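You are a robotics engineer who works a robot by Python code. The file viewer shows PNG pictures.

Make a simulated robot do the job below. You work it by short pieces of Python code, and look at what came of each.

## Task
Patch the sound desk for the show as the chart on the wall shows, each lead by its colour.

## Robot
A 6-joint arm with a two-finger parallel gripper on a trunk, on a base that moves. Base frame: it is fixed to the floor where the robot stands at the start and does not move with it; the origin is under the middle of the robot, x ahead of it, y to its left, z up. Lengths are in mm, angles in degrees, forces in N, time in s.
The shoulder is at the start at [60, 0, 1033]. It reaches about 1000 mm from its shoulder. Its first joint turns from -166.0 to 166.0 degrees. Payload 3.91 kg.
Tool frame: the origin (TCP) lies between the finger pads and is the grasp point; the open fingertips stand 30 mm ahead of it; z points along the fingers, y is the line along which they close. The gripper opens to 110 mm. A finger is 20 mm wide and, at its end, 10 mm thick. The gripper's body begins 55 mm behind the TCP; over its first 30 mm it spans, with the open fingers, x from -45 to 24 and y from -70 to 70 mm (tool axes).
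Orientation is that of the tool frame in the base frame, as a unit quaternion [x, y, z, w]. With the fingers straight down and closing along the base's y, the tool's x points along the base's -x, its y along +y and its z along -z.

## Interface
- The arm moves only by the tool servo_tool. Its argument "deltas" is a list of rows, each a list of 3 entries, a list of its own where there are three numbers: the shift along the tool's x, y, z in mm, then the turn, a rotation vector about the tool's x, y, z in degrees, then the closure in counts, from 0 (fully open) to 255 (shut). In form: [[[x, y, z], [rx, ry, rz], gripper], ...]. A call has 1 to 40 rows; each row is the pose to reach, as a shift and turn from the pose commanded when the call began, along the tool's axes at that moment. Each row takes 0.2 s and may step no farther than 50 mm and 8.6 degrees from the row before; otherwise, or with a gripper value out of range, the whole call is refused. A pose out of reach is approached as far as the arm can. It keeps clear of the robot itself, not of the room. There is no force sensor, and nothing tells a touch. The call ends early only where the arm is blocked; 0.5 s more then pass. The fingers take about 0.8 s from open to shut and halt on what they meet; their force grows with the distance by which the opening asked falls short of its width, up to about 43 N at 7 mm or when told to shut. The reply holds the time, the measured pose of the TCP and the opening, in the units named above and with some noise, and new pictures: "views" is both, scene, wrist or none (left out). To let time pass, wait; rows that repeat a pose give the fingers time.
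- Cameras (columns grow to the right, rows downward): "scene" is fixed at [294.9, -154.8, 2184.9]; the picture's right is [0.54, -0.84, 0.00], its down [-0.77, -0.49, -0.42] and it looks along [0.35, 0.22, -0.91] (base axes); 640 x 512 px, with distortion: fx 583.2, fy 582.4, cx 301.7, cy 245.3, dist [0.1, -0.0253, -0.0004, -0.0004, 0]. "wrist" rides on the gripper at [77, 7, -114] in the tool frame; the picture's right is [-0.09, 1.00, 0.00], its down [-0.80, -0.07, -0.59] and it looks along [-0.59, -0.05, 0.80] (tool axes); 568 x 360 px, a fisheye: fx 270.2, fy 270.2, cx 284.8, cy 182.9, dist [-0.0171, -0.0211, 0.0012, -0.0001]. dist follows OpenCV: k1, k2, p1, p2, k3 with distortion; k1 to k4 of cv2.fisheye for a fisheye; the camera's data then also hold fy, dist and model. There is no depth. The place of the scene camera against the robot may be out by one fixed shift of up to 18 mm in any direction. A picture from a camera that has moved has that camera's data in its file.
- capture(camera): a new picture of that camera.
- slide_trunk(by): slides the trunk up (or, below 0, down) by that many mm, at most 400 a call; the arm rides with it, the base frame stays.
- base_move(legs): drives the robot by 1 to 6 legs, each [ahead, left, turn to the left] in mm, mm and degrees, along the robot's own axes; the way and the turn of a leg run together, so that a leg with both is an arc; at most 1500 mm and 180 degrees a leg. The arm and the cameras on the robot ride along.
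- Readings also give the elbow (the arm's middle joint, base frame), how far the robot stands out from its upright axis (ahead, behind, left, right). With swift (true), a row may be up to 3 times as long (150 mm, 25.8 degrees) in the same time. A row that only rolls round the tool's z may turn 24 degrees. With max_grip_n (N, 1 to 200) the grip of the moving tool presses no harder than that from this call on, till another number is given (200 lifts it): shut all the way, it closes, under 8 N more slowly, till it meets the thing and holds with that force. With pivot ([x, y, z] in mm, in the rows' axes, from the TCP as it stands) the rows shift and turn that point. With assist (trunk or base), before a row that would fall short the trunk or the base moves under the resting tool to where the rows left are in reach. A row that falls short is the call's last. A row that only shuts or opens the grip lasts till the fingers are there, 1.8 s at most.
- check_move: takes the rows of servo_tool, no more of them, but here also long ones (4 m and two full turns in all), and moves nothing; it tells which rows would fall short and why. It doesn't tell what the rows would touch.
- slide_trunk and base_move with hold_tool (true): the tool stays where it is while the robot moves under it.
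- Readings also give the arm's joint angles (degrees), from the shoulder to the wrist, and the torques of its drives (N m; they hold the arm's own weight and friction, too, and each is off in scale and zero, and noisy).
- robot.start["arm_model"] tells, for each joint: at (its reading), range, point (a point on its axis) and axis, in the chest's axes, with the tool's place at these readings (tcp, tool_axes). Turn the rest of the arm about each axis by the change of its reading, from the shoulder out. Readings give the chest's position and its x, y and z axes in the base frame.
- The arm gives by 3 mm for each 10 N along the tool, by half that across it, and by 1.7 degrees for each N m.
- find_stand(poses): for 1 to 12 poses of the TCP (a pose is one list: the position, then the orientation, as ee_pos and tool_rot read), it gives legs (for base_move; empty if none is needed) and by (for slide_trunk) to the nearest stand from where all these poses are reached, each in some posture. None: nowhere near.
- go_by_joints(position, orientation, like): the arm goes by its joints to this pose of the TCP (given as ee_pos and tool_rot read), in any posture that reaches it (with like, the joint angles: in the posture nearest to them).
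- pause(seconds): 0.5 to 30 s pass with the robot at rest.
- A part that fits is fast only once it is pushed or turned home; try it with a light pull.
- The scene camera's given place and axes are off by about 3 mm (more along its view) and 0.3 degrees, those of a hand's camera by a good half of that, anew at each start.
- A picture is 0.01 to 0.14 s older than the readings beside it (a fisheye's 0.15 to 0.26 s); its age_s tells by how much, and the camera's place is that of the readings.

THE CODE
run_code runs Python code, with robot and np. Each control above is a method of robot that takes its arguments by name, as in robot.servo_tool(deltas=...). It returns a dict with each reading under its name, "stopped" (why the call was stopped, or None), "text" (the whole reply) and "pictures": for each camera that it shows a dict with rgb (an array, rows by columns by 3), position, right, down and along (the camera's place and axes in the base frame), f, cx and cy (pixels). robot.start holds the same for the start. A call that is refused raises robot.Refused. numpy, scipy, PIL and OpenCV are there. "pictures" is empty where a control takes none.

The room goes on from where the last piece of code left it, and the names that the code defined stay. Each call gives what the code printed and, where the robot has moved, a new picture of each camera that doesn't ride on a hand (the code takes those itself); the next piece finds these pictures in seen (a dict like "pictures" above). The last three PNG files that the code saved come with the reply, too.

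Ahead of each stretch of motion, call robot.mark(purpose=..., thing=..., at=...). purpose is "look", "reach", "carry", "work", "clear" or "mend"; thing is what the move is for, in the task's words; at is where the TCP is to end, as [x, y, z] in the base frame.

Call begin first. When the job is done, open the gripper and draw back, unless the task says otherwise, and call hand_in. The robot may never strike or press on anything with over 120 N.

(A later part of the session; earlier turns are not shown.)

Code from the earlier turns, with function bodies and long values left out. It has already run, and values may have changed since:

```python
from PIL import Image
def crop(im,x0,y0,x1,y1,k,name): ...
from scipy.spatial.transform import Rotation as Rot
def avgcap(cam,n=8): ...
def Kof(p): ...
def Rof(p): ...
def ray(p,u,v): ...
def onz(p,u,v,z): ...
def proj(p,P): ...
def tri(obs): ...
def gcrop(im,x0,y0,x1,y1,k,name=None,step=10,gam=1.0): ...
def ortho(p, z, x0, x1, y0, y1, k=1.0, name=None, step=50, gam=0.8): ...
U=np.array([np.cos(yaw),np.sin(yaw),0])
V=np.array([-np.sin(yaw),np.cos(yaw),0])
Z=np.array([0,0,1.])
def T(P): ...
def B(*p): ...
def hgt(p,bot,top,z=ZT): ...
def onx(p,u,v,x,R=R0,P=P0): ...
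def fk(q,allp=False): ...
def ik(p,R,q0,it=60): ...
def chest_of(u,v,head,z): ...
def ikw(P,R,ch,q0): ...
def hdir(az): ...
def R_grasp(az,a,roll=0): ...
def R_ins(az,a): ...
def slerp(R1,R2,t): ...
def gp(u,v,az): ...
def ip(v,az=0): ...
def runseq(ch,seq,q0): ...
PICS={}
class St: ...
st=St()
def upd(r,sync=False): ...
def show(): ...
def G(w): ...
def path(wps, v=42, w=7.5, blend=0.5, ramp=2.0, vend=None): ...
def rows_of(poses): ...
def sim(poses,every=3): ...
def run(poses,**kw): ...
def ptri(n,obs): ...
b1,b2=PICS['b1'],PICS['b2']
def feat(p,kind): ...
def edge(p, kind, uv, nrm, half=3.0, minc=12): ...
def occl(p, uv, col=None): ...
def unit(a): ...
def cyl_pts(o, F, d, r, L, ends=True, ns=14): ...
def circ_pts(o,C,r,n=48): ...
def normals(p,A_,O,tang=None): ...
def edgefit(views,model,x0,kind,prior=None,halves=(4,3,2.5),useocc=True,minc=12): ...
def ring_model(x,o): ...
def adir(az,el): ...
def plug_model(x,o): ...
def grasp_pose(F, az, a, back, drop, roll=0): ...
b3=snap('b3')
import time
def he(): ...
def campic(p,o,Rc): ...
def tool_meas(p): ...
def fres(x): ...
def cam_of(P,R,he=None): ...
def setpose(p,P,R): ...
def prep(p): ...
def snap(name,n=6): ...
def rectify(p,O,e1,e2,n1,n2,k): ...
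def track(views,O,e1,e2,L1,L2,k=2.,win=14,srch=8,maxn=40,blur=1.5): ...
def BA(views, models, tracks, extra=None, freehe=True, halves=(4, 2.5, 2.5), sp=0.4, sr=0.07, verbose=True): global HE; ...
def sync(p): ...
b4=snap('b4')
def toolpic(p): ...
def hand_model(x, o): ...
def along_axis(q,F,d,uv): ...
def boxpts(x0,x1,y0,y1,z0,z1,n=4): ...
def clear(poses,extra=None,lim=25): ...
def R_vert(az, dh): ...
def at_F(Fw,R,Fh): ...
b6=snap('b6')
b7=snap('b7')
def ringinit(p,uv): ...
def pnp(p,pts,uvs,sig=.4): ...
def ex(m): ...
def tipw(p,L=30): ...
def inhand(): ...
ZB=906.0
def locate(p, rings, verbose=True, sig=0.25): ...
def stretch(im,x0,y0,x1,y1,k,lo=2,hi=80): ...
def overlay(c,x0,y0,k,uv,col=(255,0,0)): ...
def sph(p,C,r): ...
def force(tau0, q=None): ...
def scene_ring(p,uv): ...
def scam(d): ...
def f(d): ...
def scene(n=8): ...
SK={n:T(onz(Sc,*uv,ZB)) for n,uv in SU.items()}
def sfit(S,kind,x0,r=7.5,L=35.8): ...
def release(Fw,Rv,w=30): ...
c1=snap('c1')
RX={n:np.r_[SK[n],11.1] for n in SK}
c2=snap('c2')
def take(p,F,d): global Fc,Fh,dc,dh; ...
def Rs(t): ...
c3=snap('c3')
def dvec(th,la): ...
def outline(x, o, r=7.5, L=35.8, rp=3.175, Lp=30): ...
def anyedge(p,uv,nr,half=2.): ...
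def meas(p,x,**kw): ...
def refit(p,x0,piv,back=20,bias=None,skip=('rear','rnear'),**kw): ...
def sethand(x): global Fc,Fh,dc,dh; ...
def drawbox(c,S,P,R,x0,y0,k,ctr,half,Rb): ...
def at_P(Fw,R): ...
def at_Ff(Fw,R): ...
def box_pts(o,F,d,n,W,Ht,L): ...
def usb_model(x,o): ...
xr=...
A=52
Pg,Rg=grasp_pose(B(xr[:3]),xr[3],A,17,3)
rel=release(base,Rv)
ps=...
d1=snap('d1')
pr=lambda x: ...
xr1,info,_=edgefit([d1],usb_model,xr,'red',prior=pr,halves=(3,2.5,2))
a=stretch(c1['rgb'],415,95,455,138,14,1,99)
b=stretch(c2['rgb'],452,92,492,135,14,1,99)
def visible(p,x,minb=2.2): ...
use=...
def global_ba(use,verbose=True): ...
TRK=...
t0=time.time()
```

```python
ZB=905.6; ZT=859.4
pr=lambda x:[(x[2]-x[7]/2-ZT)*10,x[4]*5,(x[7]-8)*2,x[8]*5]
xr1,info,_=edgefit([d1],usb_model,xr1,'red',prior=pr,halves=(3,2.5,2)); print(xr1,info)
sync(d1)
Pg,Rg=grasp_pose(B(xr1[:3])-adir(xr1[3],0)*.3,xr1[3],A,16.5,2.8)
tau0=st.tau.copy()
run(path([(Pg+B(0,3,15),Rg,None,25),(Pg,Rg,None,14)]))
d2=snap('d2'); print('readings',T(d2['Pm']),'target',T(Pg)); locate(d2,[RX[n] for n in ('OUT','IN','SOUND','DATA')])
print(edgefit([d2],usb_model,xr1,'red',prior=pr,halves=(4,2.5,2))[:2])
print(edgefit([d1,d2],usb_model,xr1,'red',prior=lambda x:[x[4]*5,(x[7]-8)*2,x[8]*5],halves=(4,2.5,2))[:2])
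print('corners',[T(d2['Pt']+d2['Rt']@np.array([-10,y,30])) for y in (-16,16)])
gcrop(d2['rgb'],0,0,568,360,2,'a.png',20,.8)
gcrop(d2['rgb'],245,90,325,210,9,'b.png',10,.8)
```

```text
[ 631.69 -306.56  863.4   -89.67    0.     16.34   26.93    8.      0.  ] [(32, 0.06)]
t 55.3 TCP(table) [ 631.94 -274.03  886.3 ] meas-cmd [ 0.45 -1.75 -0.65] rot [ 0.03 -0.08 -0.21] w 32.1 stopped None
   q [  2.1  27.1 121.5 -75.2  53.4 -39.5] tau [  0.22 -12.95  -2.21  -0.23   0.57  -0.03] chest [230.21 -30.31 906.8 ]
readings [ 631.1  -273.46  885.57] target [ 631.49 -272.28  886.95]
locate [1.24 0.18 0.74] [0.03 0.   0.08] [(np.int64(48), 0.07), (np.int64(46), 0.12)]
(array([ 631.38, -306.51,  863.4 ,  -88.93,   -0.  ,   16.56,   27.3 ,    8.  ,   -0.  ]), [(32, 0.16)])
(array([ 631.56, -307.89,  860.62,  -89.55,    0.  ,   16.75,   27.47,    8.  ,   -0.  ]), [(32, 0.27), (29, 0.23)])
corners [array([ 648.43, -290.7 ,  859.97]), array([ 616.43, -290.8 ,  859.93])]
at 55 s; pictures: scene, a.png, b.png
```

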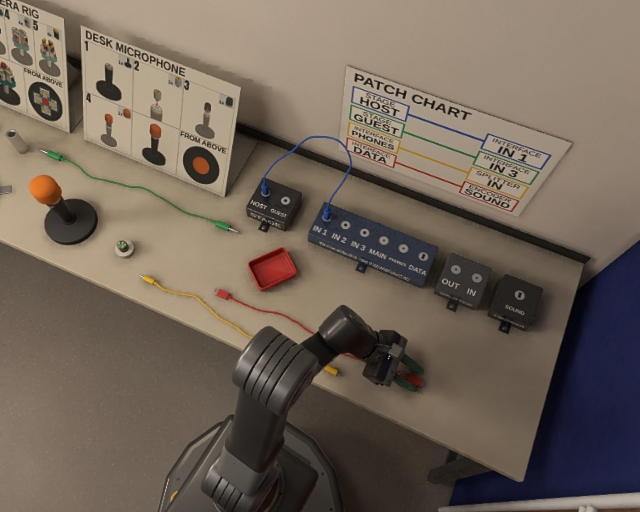

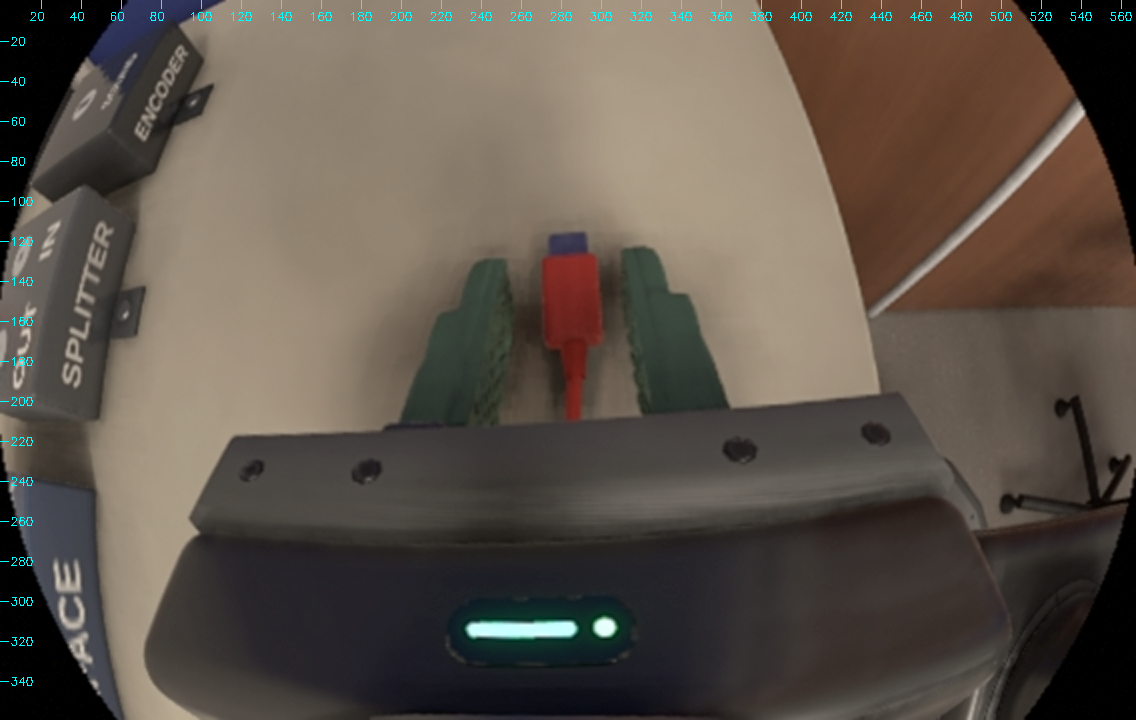

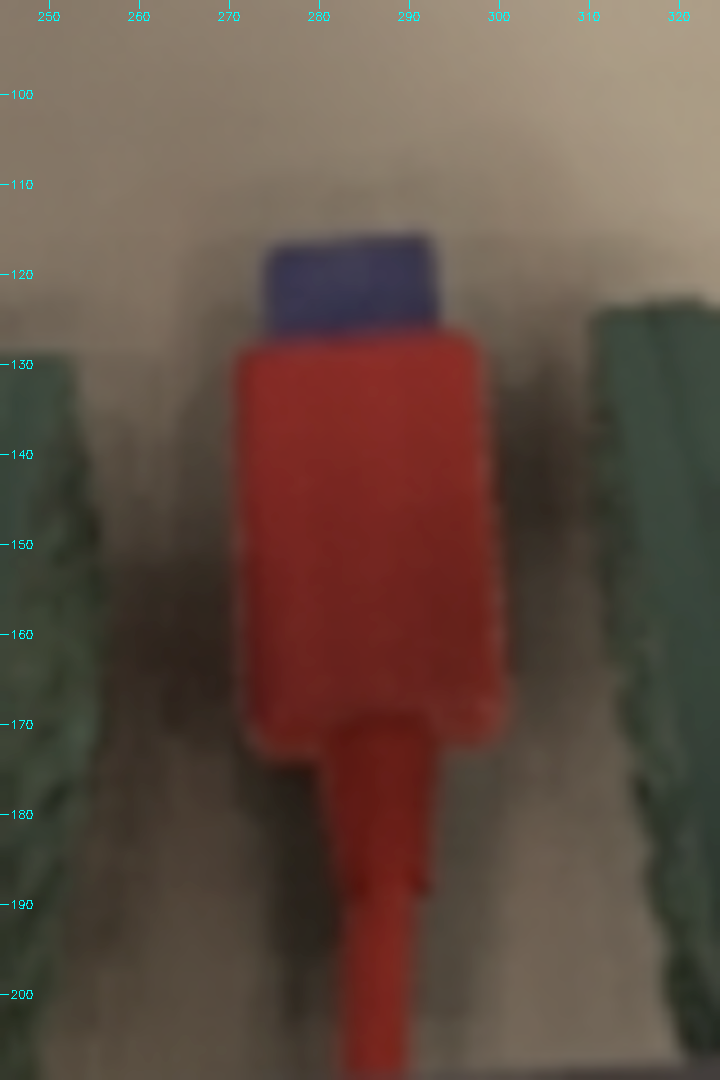

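```python
run([(st.Pc,st.Rc,255)])
d3=snap('d3'); print('readings',T(d3['Pm'])); locate(d3,[RX[n] for n in ('OUT','IN','SOUND','DATA')]); print(T(d3['Pt']),T(d2['Pt']))
Image.fromarray(np.hstack([gcrop(p['rgb'],250,100,320,200,9,None,10,.7) for p in (d2,d3)])).save('b.png')
```

```text
t 56.1 TCP(table) [ 630.79 -273.57  885.6 ] meas-cmd [-0.7  -1.3  -1.35] rot [-0.22 -0.02 -0.32] w 15.6 stopped None
   q [  2.   27.1 121.7 -75.3  53.6 -39.4] tau [  0.08 -11.35  -2.97  -0.3    0.11   0.  ] chest [229.99 -29.67 908.8 ]
readings [ 630.91 -273.11  885.89]
locate [0.42 0.38 0.02] [0.01 0.05 0.07] [(np.int64(48), 0.08), (np.int64(46), 0.13)]
[ 631.34 -272.73  885.91] [ 632.34 -273.28  886.3 ]
at 56 s; pictures: scene, b.png
```

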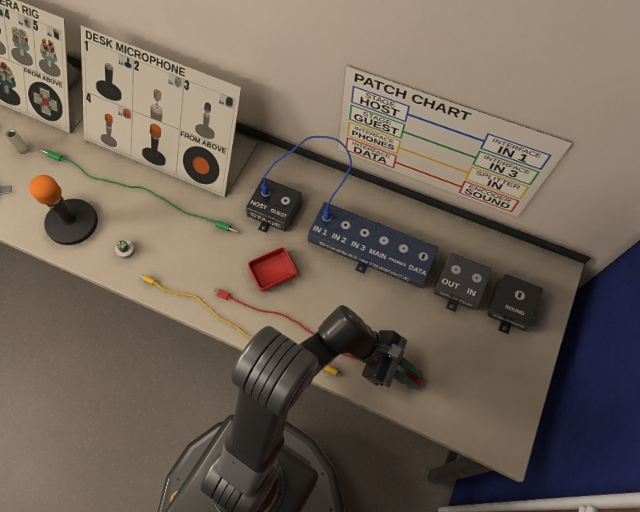

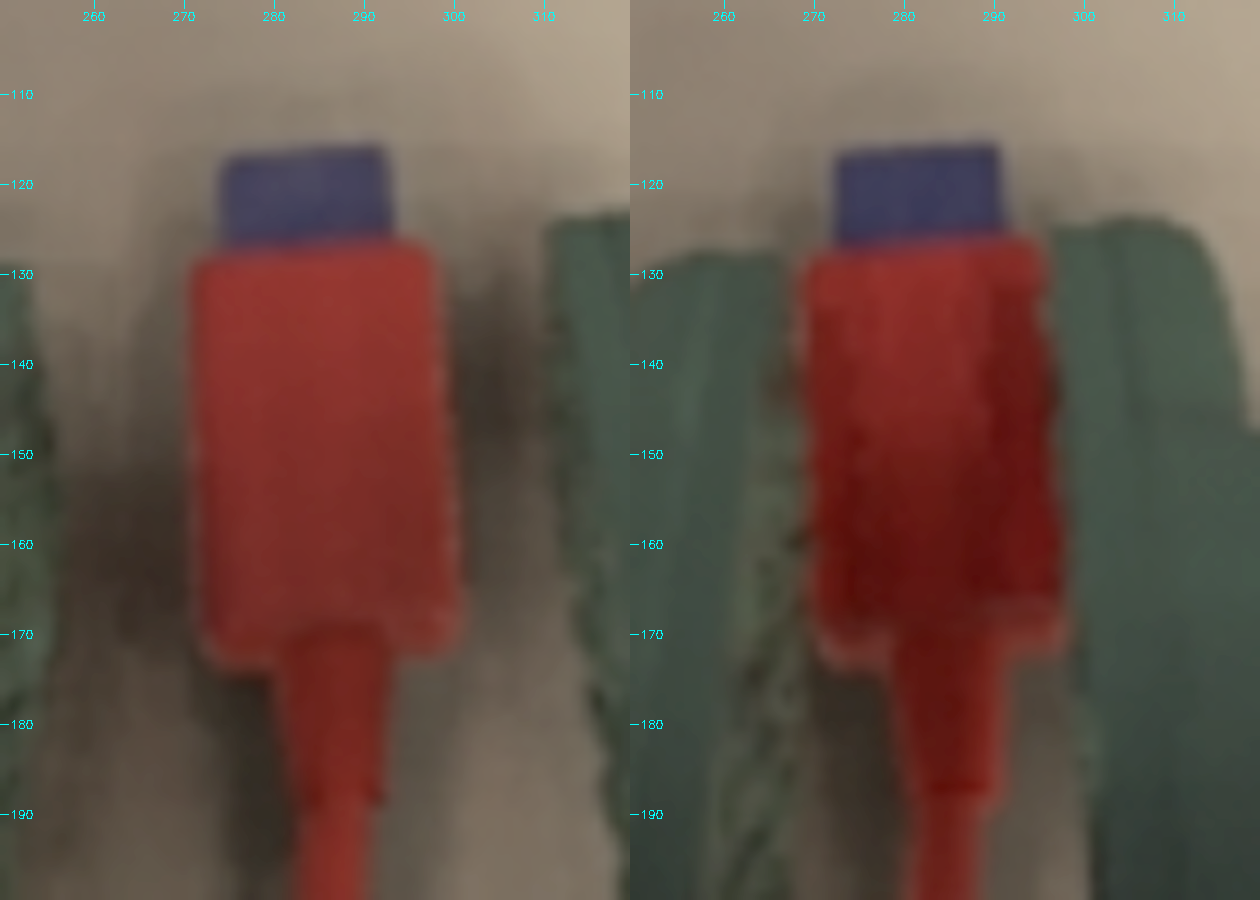

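```python
def usb_inhand(p,corners,th,drop=4.0,sh=4.2):
    q=toolpic(p); d=dvec(th,0); n=np.cross([0,1,0],d)*1.0
    if n[2]>0: n=-n
    C1=np.array([-10,0,30.]); out=[]
    for uv in corners:
        r=ray(q,*uv); o=q['position']; t=((C1+n*(drop+sh/2)-o)@n)/(r@n); out.append(o+r*t)
    print('shell width',np.linalg.norm(out[0]-out[1])); return (out[0]+out[1])/2-n*sh/2,d,n
th=np.degrees(np.arctan2(-(d3['Rt'].T@Z)[0]*-1,-(d3['Rt'].T@Z)[2])); print('tilt',th)
tipH,dh,nh=usb_inhand(d3,((272.2,116.5),(290.7,115.3)),th); LP=9.0
Fh=tipH-dh*LP; sethand(np.r_[Fh,th,0]); print(tipH,Fh,nh,'body front top',proj(toolpic(d3),Fh+nh*4),'world',T(d3['Pt']+d3['Rt']@Fh))
sync(d3); H=RX['SOUND'][:3]; Rv=R_vert(-90.34,dh); Rg=st.Rc.copy()
Rz=lambda a:Rot.from_euler('z',a,degrees=True).as_matrix()
def Rr(t,sg): return slerp(Rg,Rv@Rz(180),t)@Rz(sg*180*t)
for sg in (1,-1): print(sg,T(Rr(.5,sg)[:,0]))
sg=1 if T(Rr(.5,1)[:,0])[0]<0 else -1
wp=[(at_F((636,-312,910),Rr(.02,sg),Fh),Rr(.02,sg),None,30)]
for t,F in ((.25,(690,-360,960)),(.5,(760,-400,970)),(.75,(825,-425,968)),(.97,(885,-436,950))): wp.append((at_F(F,Rr(t,sg),Fh),Rr(t,sg)))
wp.append((at_F(H+[0,0,LP+8],Rv,Fh),Rv,None,20))
ps=path(wp); sim(ps); plugp=np.array([tipH,Fh,Fh-dh*26]); clear(ps,plugp)
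```

```text
tilt 52.180652287350604
shell width 11.564304612786906
[ 8.08  0.11 46.77] [ 2.56  0.11 39.66] [ 0.79  0.   -0.61] body front top [[281.93 127.14]] world [ 631.3  -305.63  863.61]
1 [-1.  0. -0.]
-1 [ 1. -0.  0.]
   0 [ 632. -274.  893.] [  2.  26. 121. -74.  54. -40.] e0.0
   3 [ 650. -291.  945.] [  3.  22. 114. -66.  57. -41.] e0.0
   6 [ 679. -317.  971.] [  6.  23. 106. -61.  57. -30.] e0.0
   9 [ 711. -340.  987.] [  8.  26.  97. -57.  58. -16.] e0.0
   12 [ 744. -361.  994.] [  9.  30.  89. -53.  60.  -0.] e0.0
   15 [ 777. -378.  998.] [ 10.  34.  81. -50.  61.  16.] e0.0
   18 [ 808. -392.  999.] [ 10.  38.  73. -46.  64.  33.] e0.0
   21 [ 839. -403.  995.] [ 11.  42.  65. -43.  66.  51.] e0.0
   24 [ 871. -410.  987.] [ 11.  47.  56. -40.  69.  70.] e0.0
   27 [ 900. -415.  960.] [ 10.  52.  51. -39.  69.  83.] e0.0
   28 [ 903. -415.  955.] [ 10.  53.  50. -39.  69.  84.] e0.0
clear {('fing', 'table'): (7.1, 0), ('plug', 'table'): (11.2, 0), ('plug', 'enc'): (8.6, 28), ('fing', 'enc'): (20.7, 28)}
at 56 s; pictures: none, as the robot has not moved
```

```python
robot.mark(purpose='carry',thing='red lead, plug to encoder SOUND',at=at_F(H,Rv,Fh).round().tolist())
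run(ps)
d4=snap('d4'); locate(d4,[RX['SOUND']])
print('tip',tipw(d4,LP),'socket',H)
gcrop(d4['rgb'],0,0,568,360,2,'a.png',20,.8)
Image.fromarray(np.hstack([gcrop(p['rgb'],250,80,320,200,9,None,10,.7) for p in (d3,d4)])).save('b.png')
S6=scene(); gcrop(S6['rgb'],330,200,570,380,6,'c.png',10,.6)
```

```text
t 62.5 TCP(table) [ 904.   -417.06  955.5 ] meas-cmd [ 1.25 -1.81  0.01] rot [ 0.09 -0.23  0.2 ] w 15.7 stopped None
   q [ 10.5  52.6  50.4 -38.6  68.6  84.1] tau [ -0.49 -28.04  -7.73  -1.5    0.11  -0.03] chest [231.65 -30.9  907.7 ]
locate [-1.19  1.38 -1.06] [ 0.01  0.   -0.  ] [(np.int64(48), 0.07)]
tip (array([ 903.29, -438.36,  913.09]), array([ 0.01,  0.  , -1.  ])) socket [ 902.72 -437.55  905.6 ]
at 63 s; pictures: scene, a.png, b.png, c.png
```

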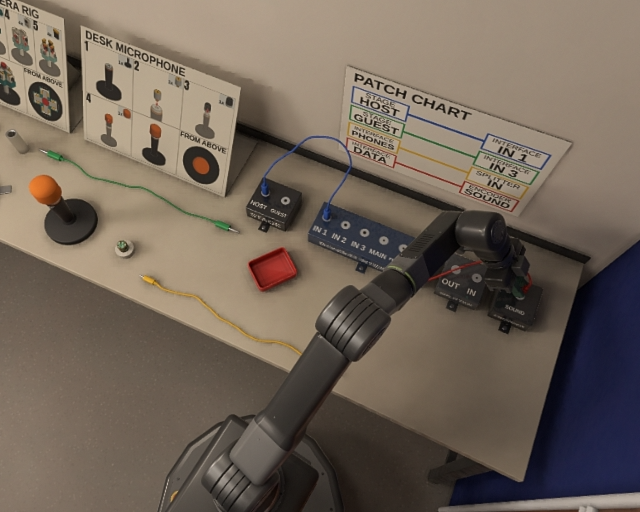

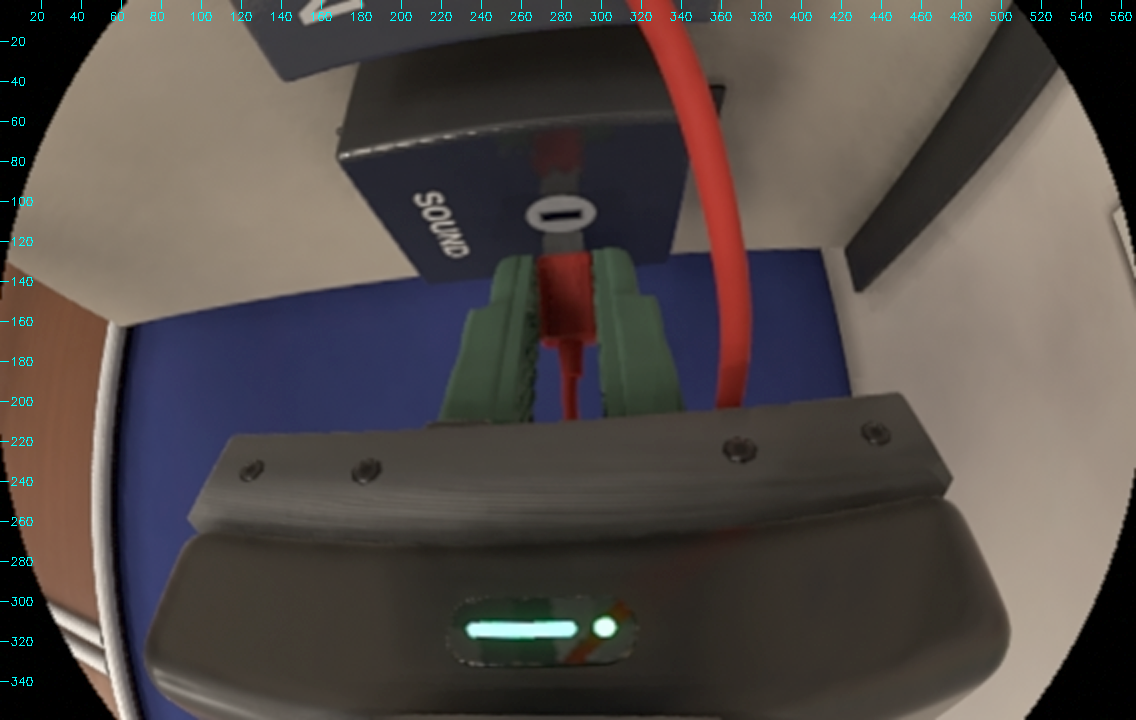

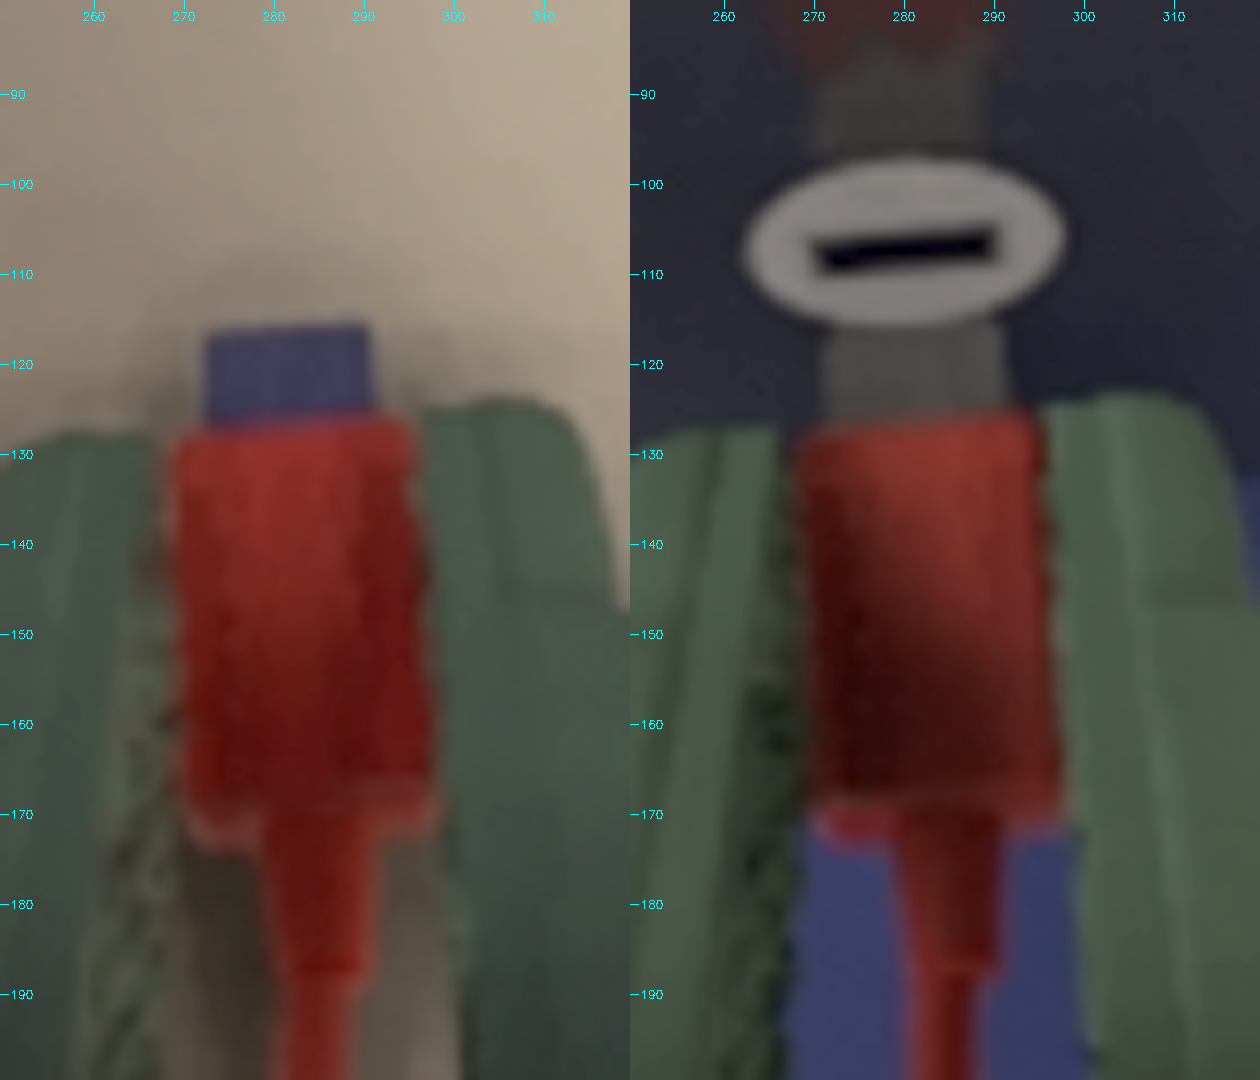

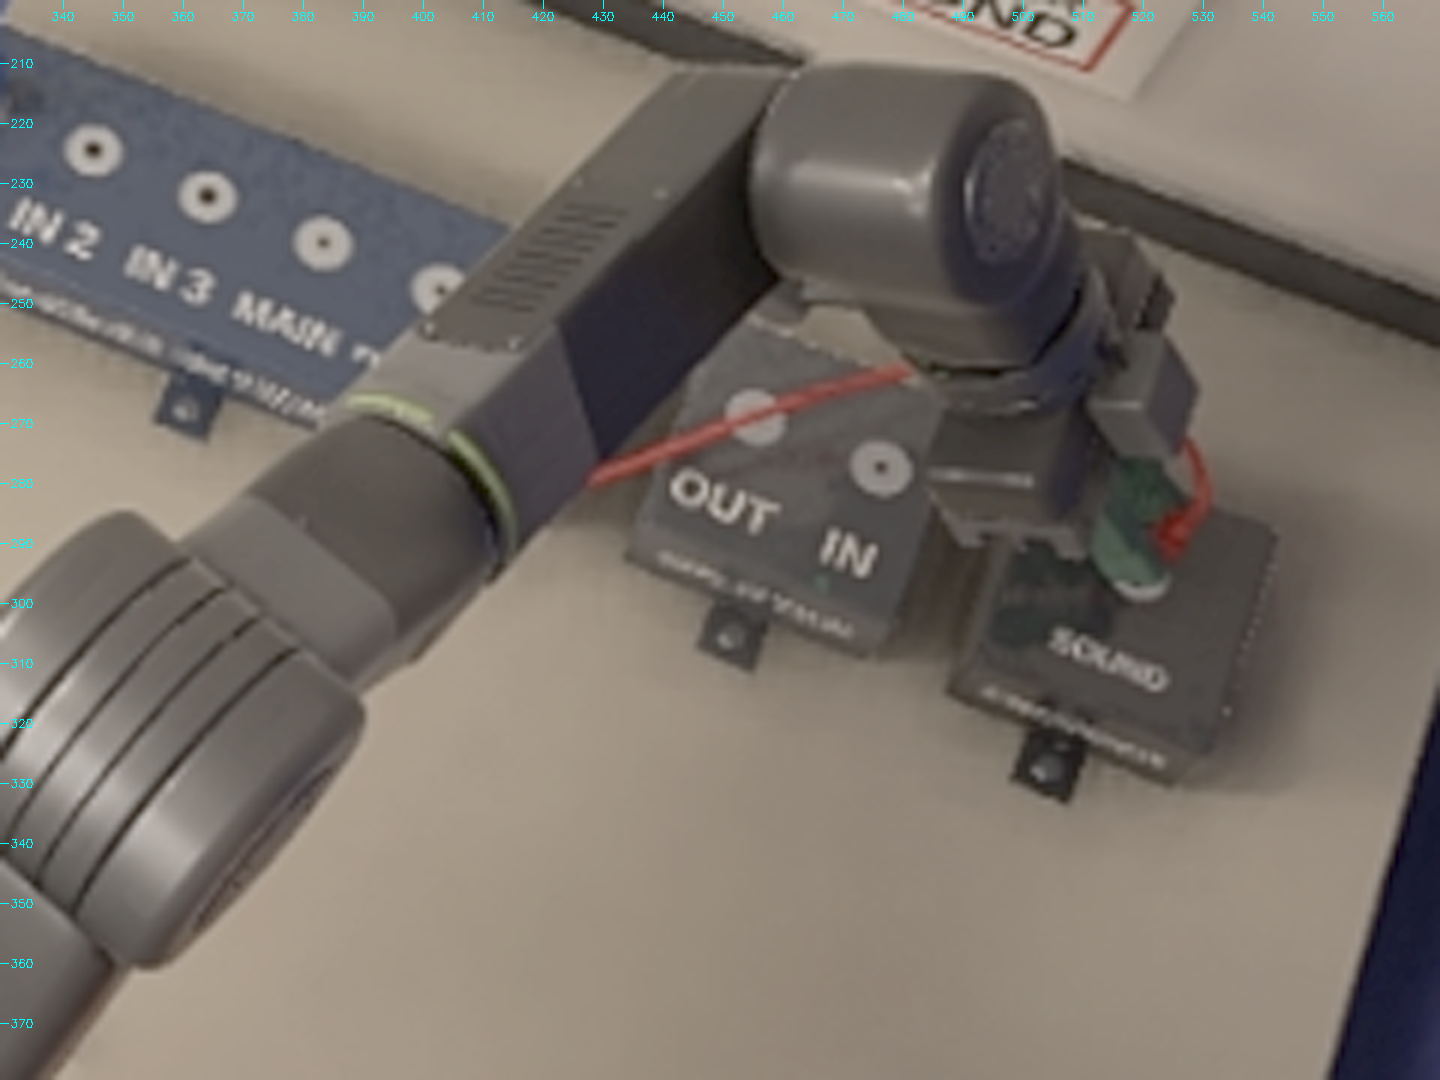

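```python
sync(d4)
run(path([(at_F(H+[0,0,LP+1.5],Rv,Fh),Rv,None,5)],ramp=1))
d5=snap('d5'); print('readings tip',tipw(d5,LP)); locate(d5,[RX['SOUND']])
print('tip',tipw(d5,LP),'socket',H)
def slot_pts(x,W=13.4,Ht=5.8): return [B(x[:3])+hdir(-.34)*a*W/2+hdir(89.66)*b*Ht/2 for a in (-1,1) for b in (-1,1)]
def usb_view(p,x):
    c=gcrop(p['rgb'],255,90,310,140,16,None,10,.6); overlay(c,255,90,16,proj(p,slot_pts(x)),(0,255,255))
    tp=Fh+dh*LP; overlay(c,255,90,16,proj(toolpic(p),[tp+nh*2.1+np.array([0,y,0]) for y in np.linspace(-5.8,5.8,7)]),(255,255,0)); return c
Image.fromarray(np.hstack([usb_view(p,RX['SOUND']) for p in (d4,d5)])).save('a.png')
```

```text
t 63.4 TCP(table) [ 904.08 -415.66  949.7 ] meas-cmd [ 1.34 -0.41  0.71] rot [-0.03  0.34 -0.16] w 15.7 stopped None
   q [ 10.4  53.2  50.3 -39.   69.   84.7] tau [ -0.13 -28.35  -7.61  -1.52   0.07  -0.01] chest [231.75 -30.91 907.7 ]
readings tip (array([ 903.02, -438.98,  908.36]), array([-0., -0., -1.]))
locate [-0.53  0.85  0.13] [ 0.01 -0.01 -0.  ] [(np.int64(39), 0.08)]
tip (array([ 902.49, -438.13,  908.49]), array([-0., -0., -1.])) socket [ 902.72 -437.55  905.6 ]
at 63 s; pictures: scene, a.png
```

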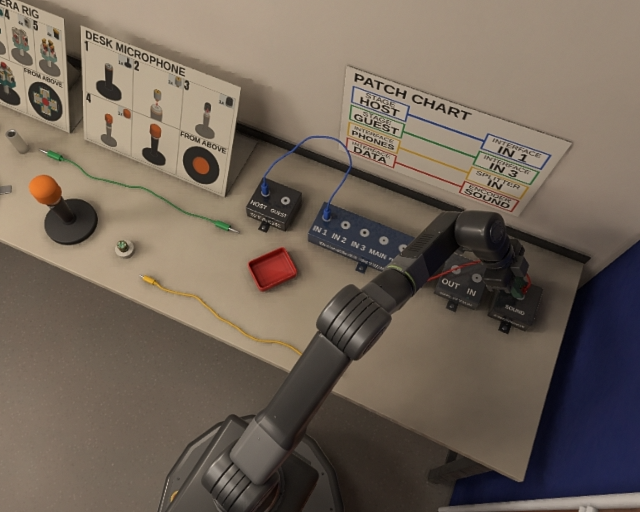

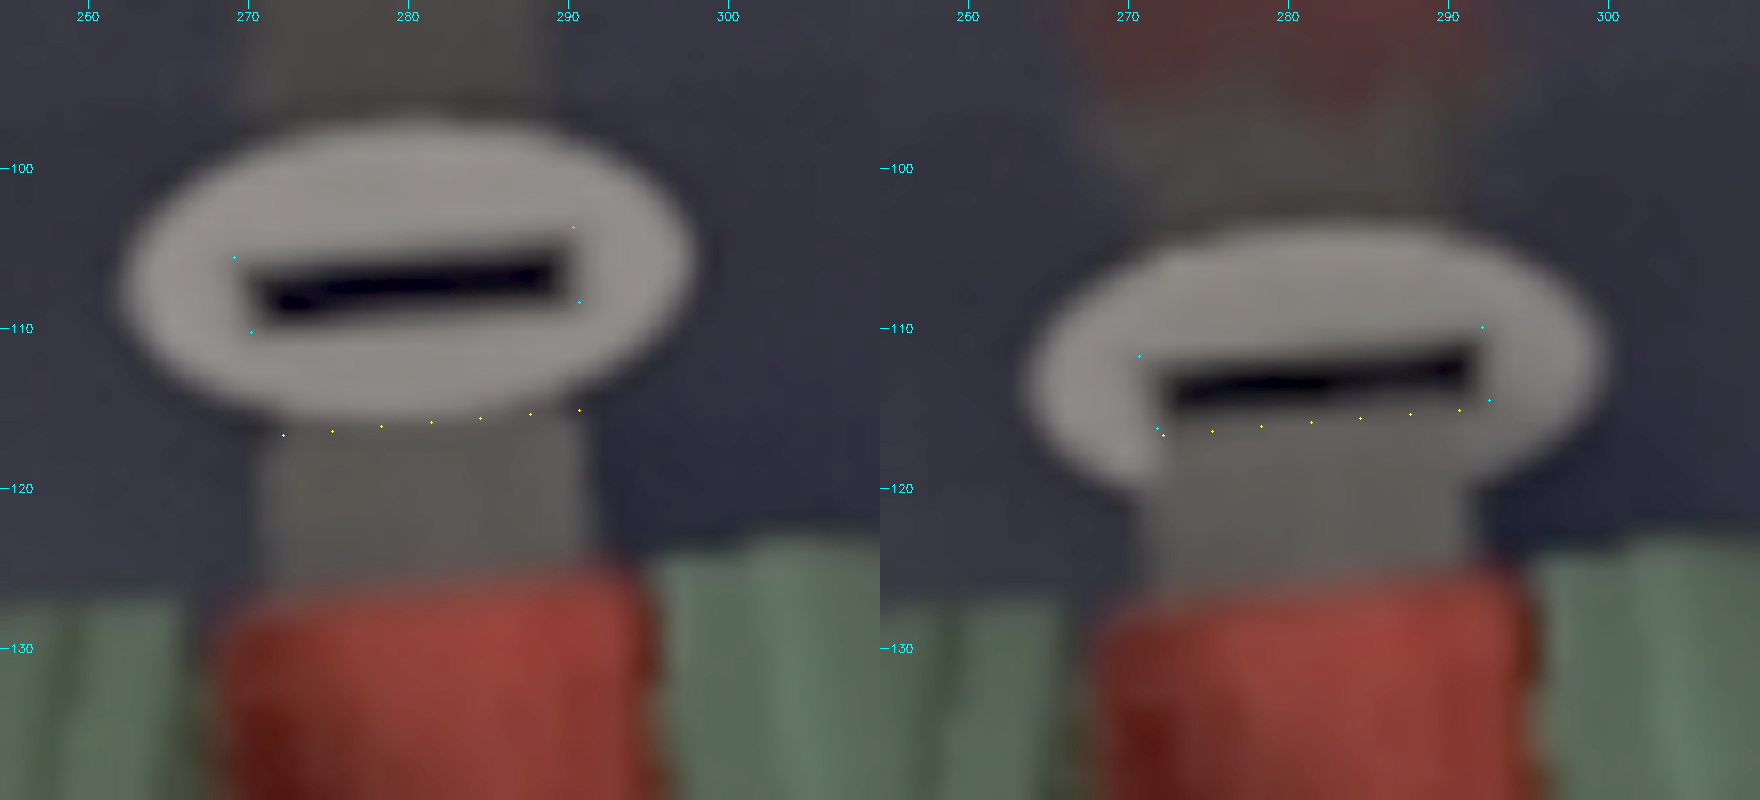

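```python
sync(d5); tau0=st.tau.copy()
robot.mark(purpose='work',thing='red plug, push into encoder SOUND',at=at_F(H,Rv,Fh).round().tolist())
run([(at_F(H+[0,0,LP+dz],Rv,Fh),Rv,255) for dz in (1.5,-1,-3.5)]); print(force(tau0))
d6=snap('d6'); locate(d6,[RX['SOUND']])
print('tip',tipw(d6,LP),'socket',H)
Image.fromarray(np.hstack([usb_view(p,RX['SOUND']) for p in (d5,d6)])).save('a.png')
```

```text
t 64.3 TCP(table) [ 902.68 -417.9   946.  ] meas-cmd [-0.07 -2.65  2.01] rot [-0.43 -0.19  0.2 ] w 15.6 stopped None
   q [ 10.4  52.9  51.7 -39.6  67.3  85.5] tau [ -2.38 -22.98  -4.73   0.23   0.34  -0.03] chest [231.34 -30.96 907.8 ]
[-0.5  -3.37  7.6 ]
locate [-0.64  2.04 -1.09] [ 0.   -0.01 -0.  ] [(np.int64(37), 0.07)]
tip (array([ 902.41, -438.44,  904.01]), array([ 0.  , -0.01, -1.  ])) socket [ 902.72 -437.55  905.6 ]
at 64 s; pictures: scene, a.png
```

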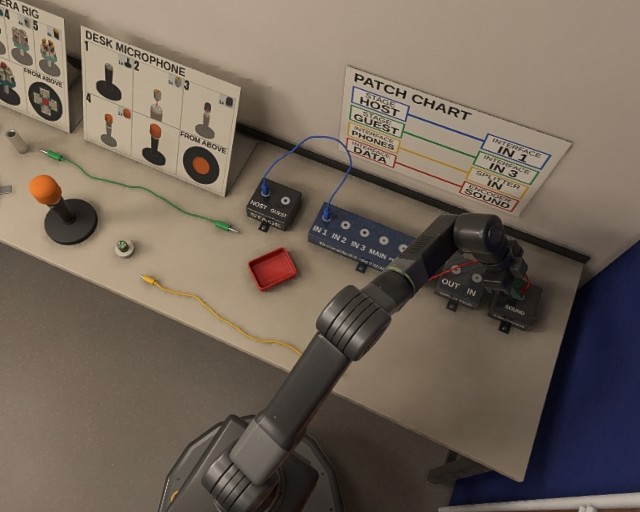

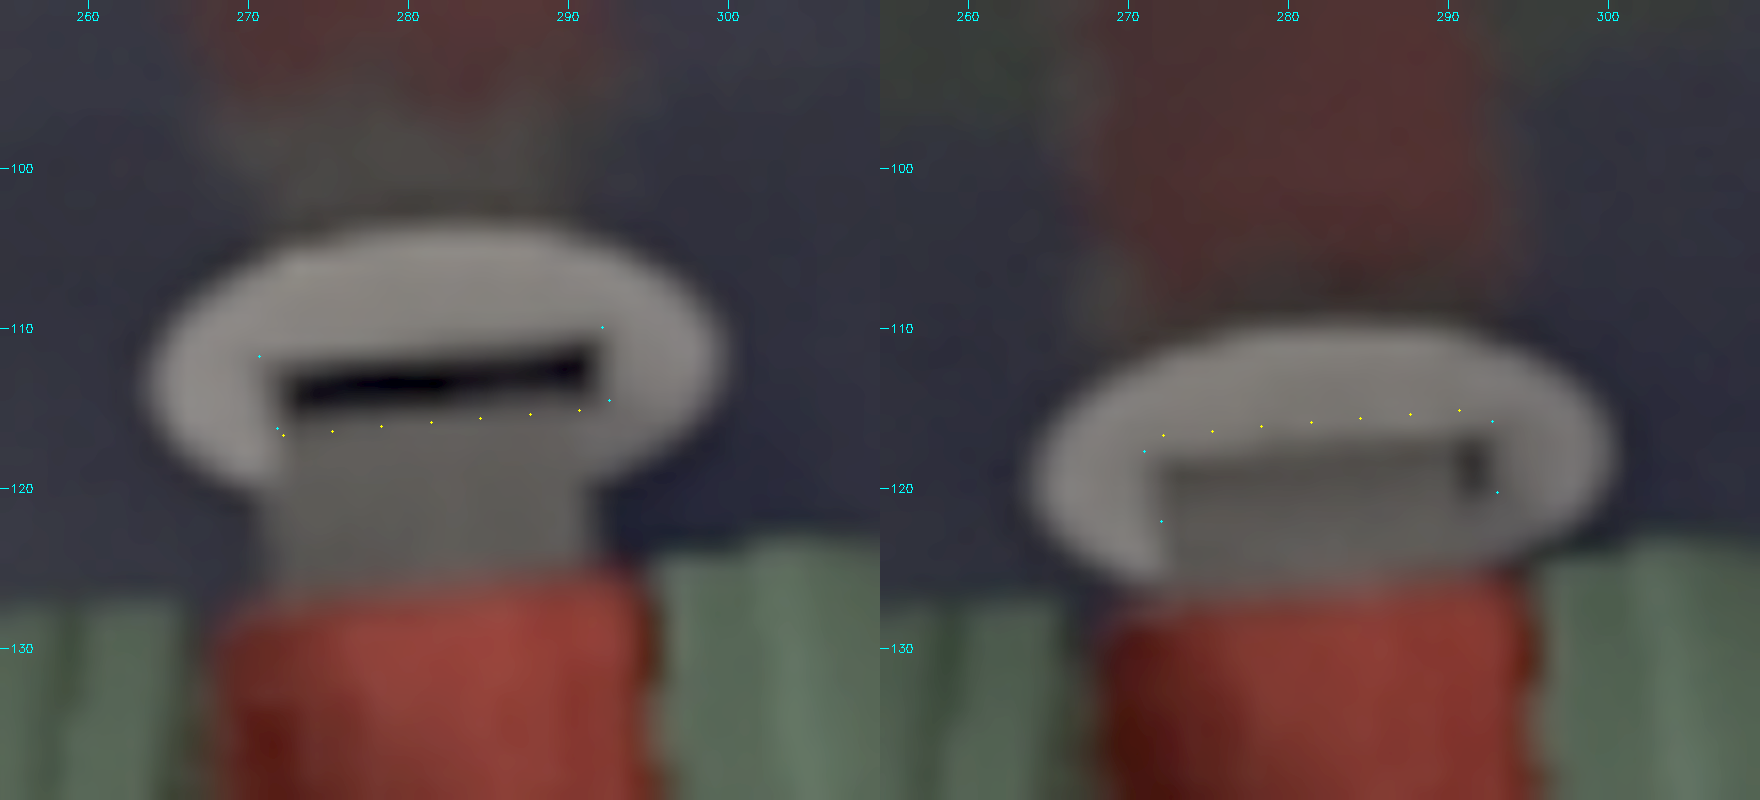

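```python
H2=H+[.35,-1.4,0]
run([(at_F(H2+[0,0,LP+dz],Rv,Fh),Rv,255) for dz in (-3.5,-6,-8.5,-11)]); print(force(tau0))
d7=snap('d7'); locate(d7,[RX['SOUND']])
print('front',tipw(d7,0),'socket',H)
Image.fromarray(np.hstack([usb_view(p,RX['SOUND']) for p in (d6,d7)])).save('a.png')
```

```text
t 65.3 TCP(table) [ 904.63 -416.84  939.9 ] meas-cmd [ 1.54 -0.19  3.41] rot [-0.49  0.04  0.12] w 15.6 stopped None
   q [ 10.4  53.6  51.5 -39.7  67.2  85.7] tau [ -0.89 -20.9   -4.86   0.57  -0.37  -0.1 ] chest [230.27 -31.42 907.6 ]
[-3.6   0.88 10.42]
locate [-1.12  0.42  1.34] [-0.    0.01 -0.  ] [(np.int64(24), 0.12)]
front (array([ 903.05, -438.84,  909.03]), array([ 0.  , -0.01, -1.  ])) socket [ 902.72 -437.55  905.6 ]
at 65 s; pictures: scene, a.png
```

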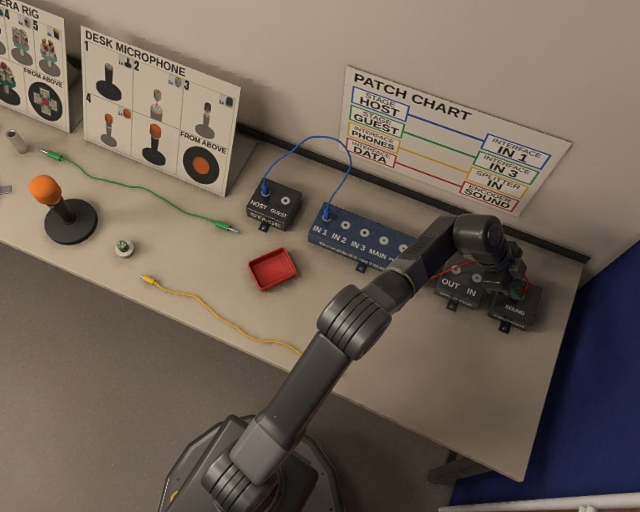

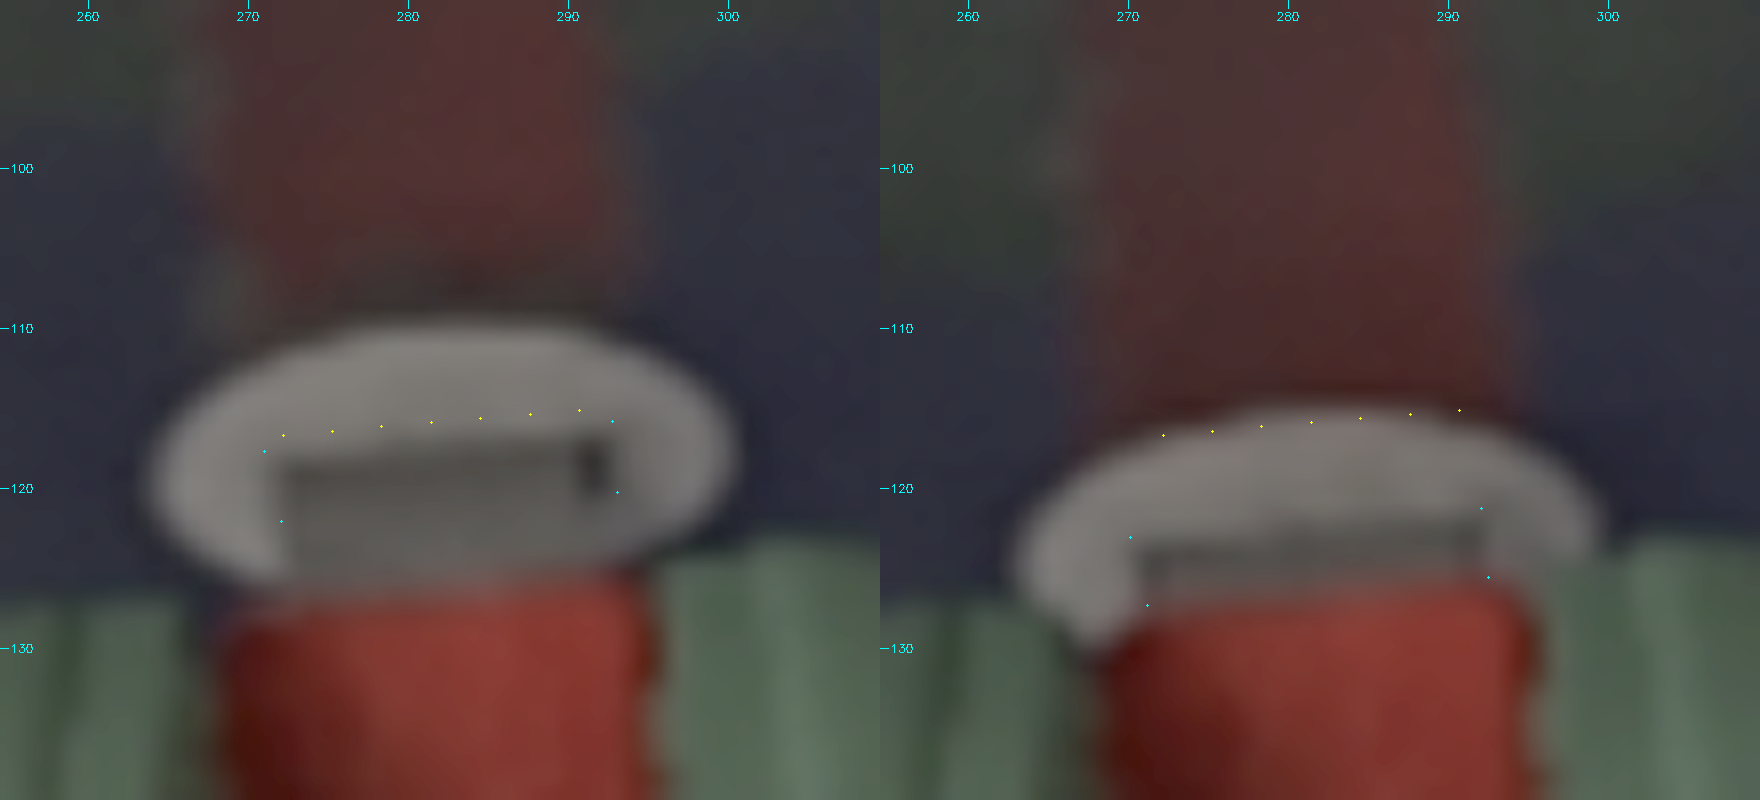

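```python
H2=H+[.1,-1.3,0]
run([(at_F(H2+[0,0,dz],Rv,Fh),Rv,255) for dz in (-4.5,-7,-8.5)]); print(force(tau0))
d8=snap('d8'); print('readings front',tipw(d8,0)); locate(d8,[RX['SOUND']])
print('front',tipw(d8,0),'socket',H)
Image.fromarray(np.hstack([gcrop(p['rgb'],250,100,320,200,9,None,10,.6) for p in (d7,d8)])).save('a.png')
```

```text
t 66.1 TCP(table) [ 904.37 -416.51  939.6 ] meas-cmd [1.53 0.05 9.61] rot [-0.88 -0.44  0.13] w 15.6 stopped None
   q [ 10.3  53.6  51.9 -40.3  66.6  86.5] tau [ -2.32 -12.85  -0.54   2.46  -0.54  -0.04] chest [229.77 -29.85 908.6 ]
[-4.79 -0.7  21.87]
readings front (array([ 904.31, -438.66,  906.95]), array([ 0.01, -0.01, -1.  ]))
locate [-0.98  0.38 -0.77] [ 0.  0. -0.] [(np.int64(17), 0.08)]
front (array([ 903.33, -438.28,  906.18]), array([ 0.01, -0.01, -1.  ])) socket [ 902.72 -437.55  905.6 ]
at 66 s; pictures: scene, a.png
```

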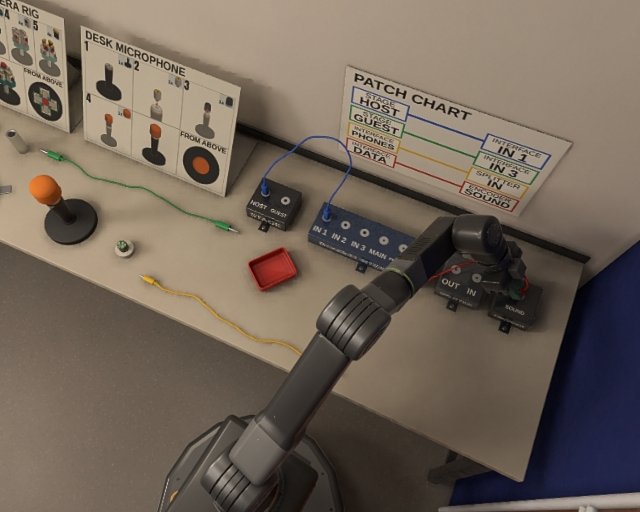

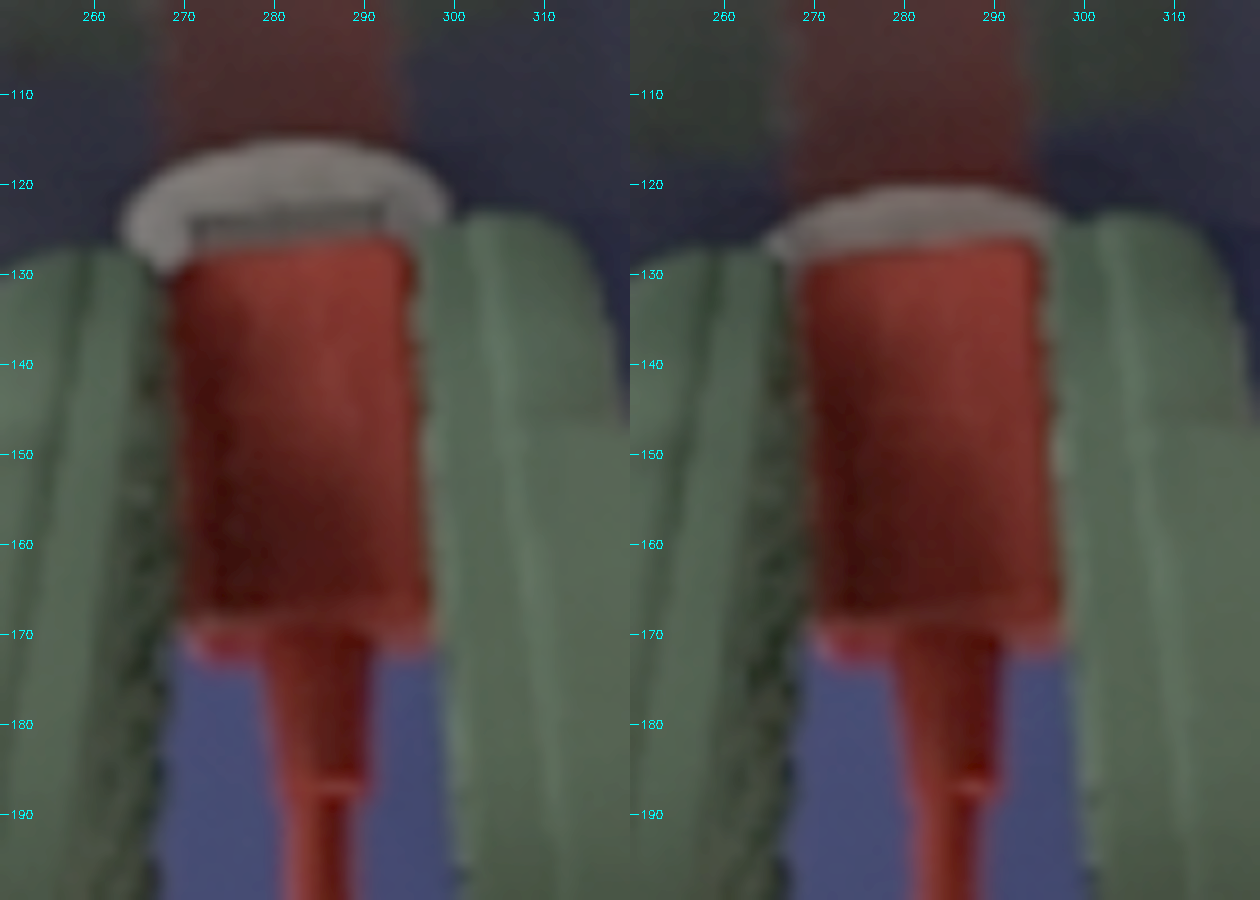

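```python
run([(at_F(H2+[0,0,dz],Rv,Fh),Rv,255) for dz in (-3,1.8)]); print(force(tau0))
d9=snap('d9'); locate(d9,[RX['SOUND']]); print('front',tipw(d9,0),'socket',H)
Image.fromarray(np.hstack([gcrop(p['rgb'],250,100,320,200,9,None,10,.6) for p in (d8,d9)])).save('a.png')
S7=scene(); gcrop(S7['rgb'],330,230,570,400,6,'c.png',10,.6)
gcrop(d9['rgb'],0,0,568,360,2,'b.png',20,.8)
```

```text
t 66.7 TCP(table) [ 904.5  -417.03  940.  ] meas-cmd [ 1.66 -0.48 -0.29] rot [ 0.05 -0.02  0.04] w 15.6 stopped None
   q [ 10.5  53.5  51.5 -39.3  67.2  85.4] tau [ -0.06 -25.93  -7.02  -0.98  -0.1   -0.04] chest [230.65 -30.06 907.9 ]
[-1.72  1.16  3.3 ]
locate [-0.77  0.5  -1.56] [ 0.01  0.   -0.  ] [(np.int64(16), 0.08)]
front (array([ 903.27, -438.64,  905.85]), array([ 0.,  0., -1.])) socket [ 902.72 -437.55  905.6 ]
at 67 s; pictures: scene, a.png, c.png, b.png
```

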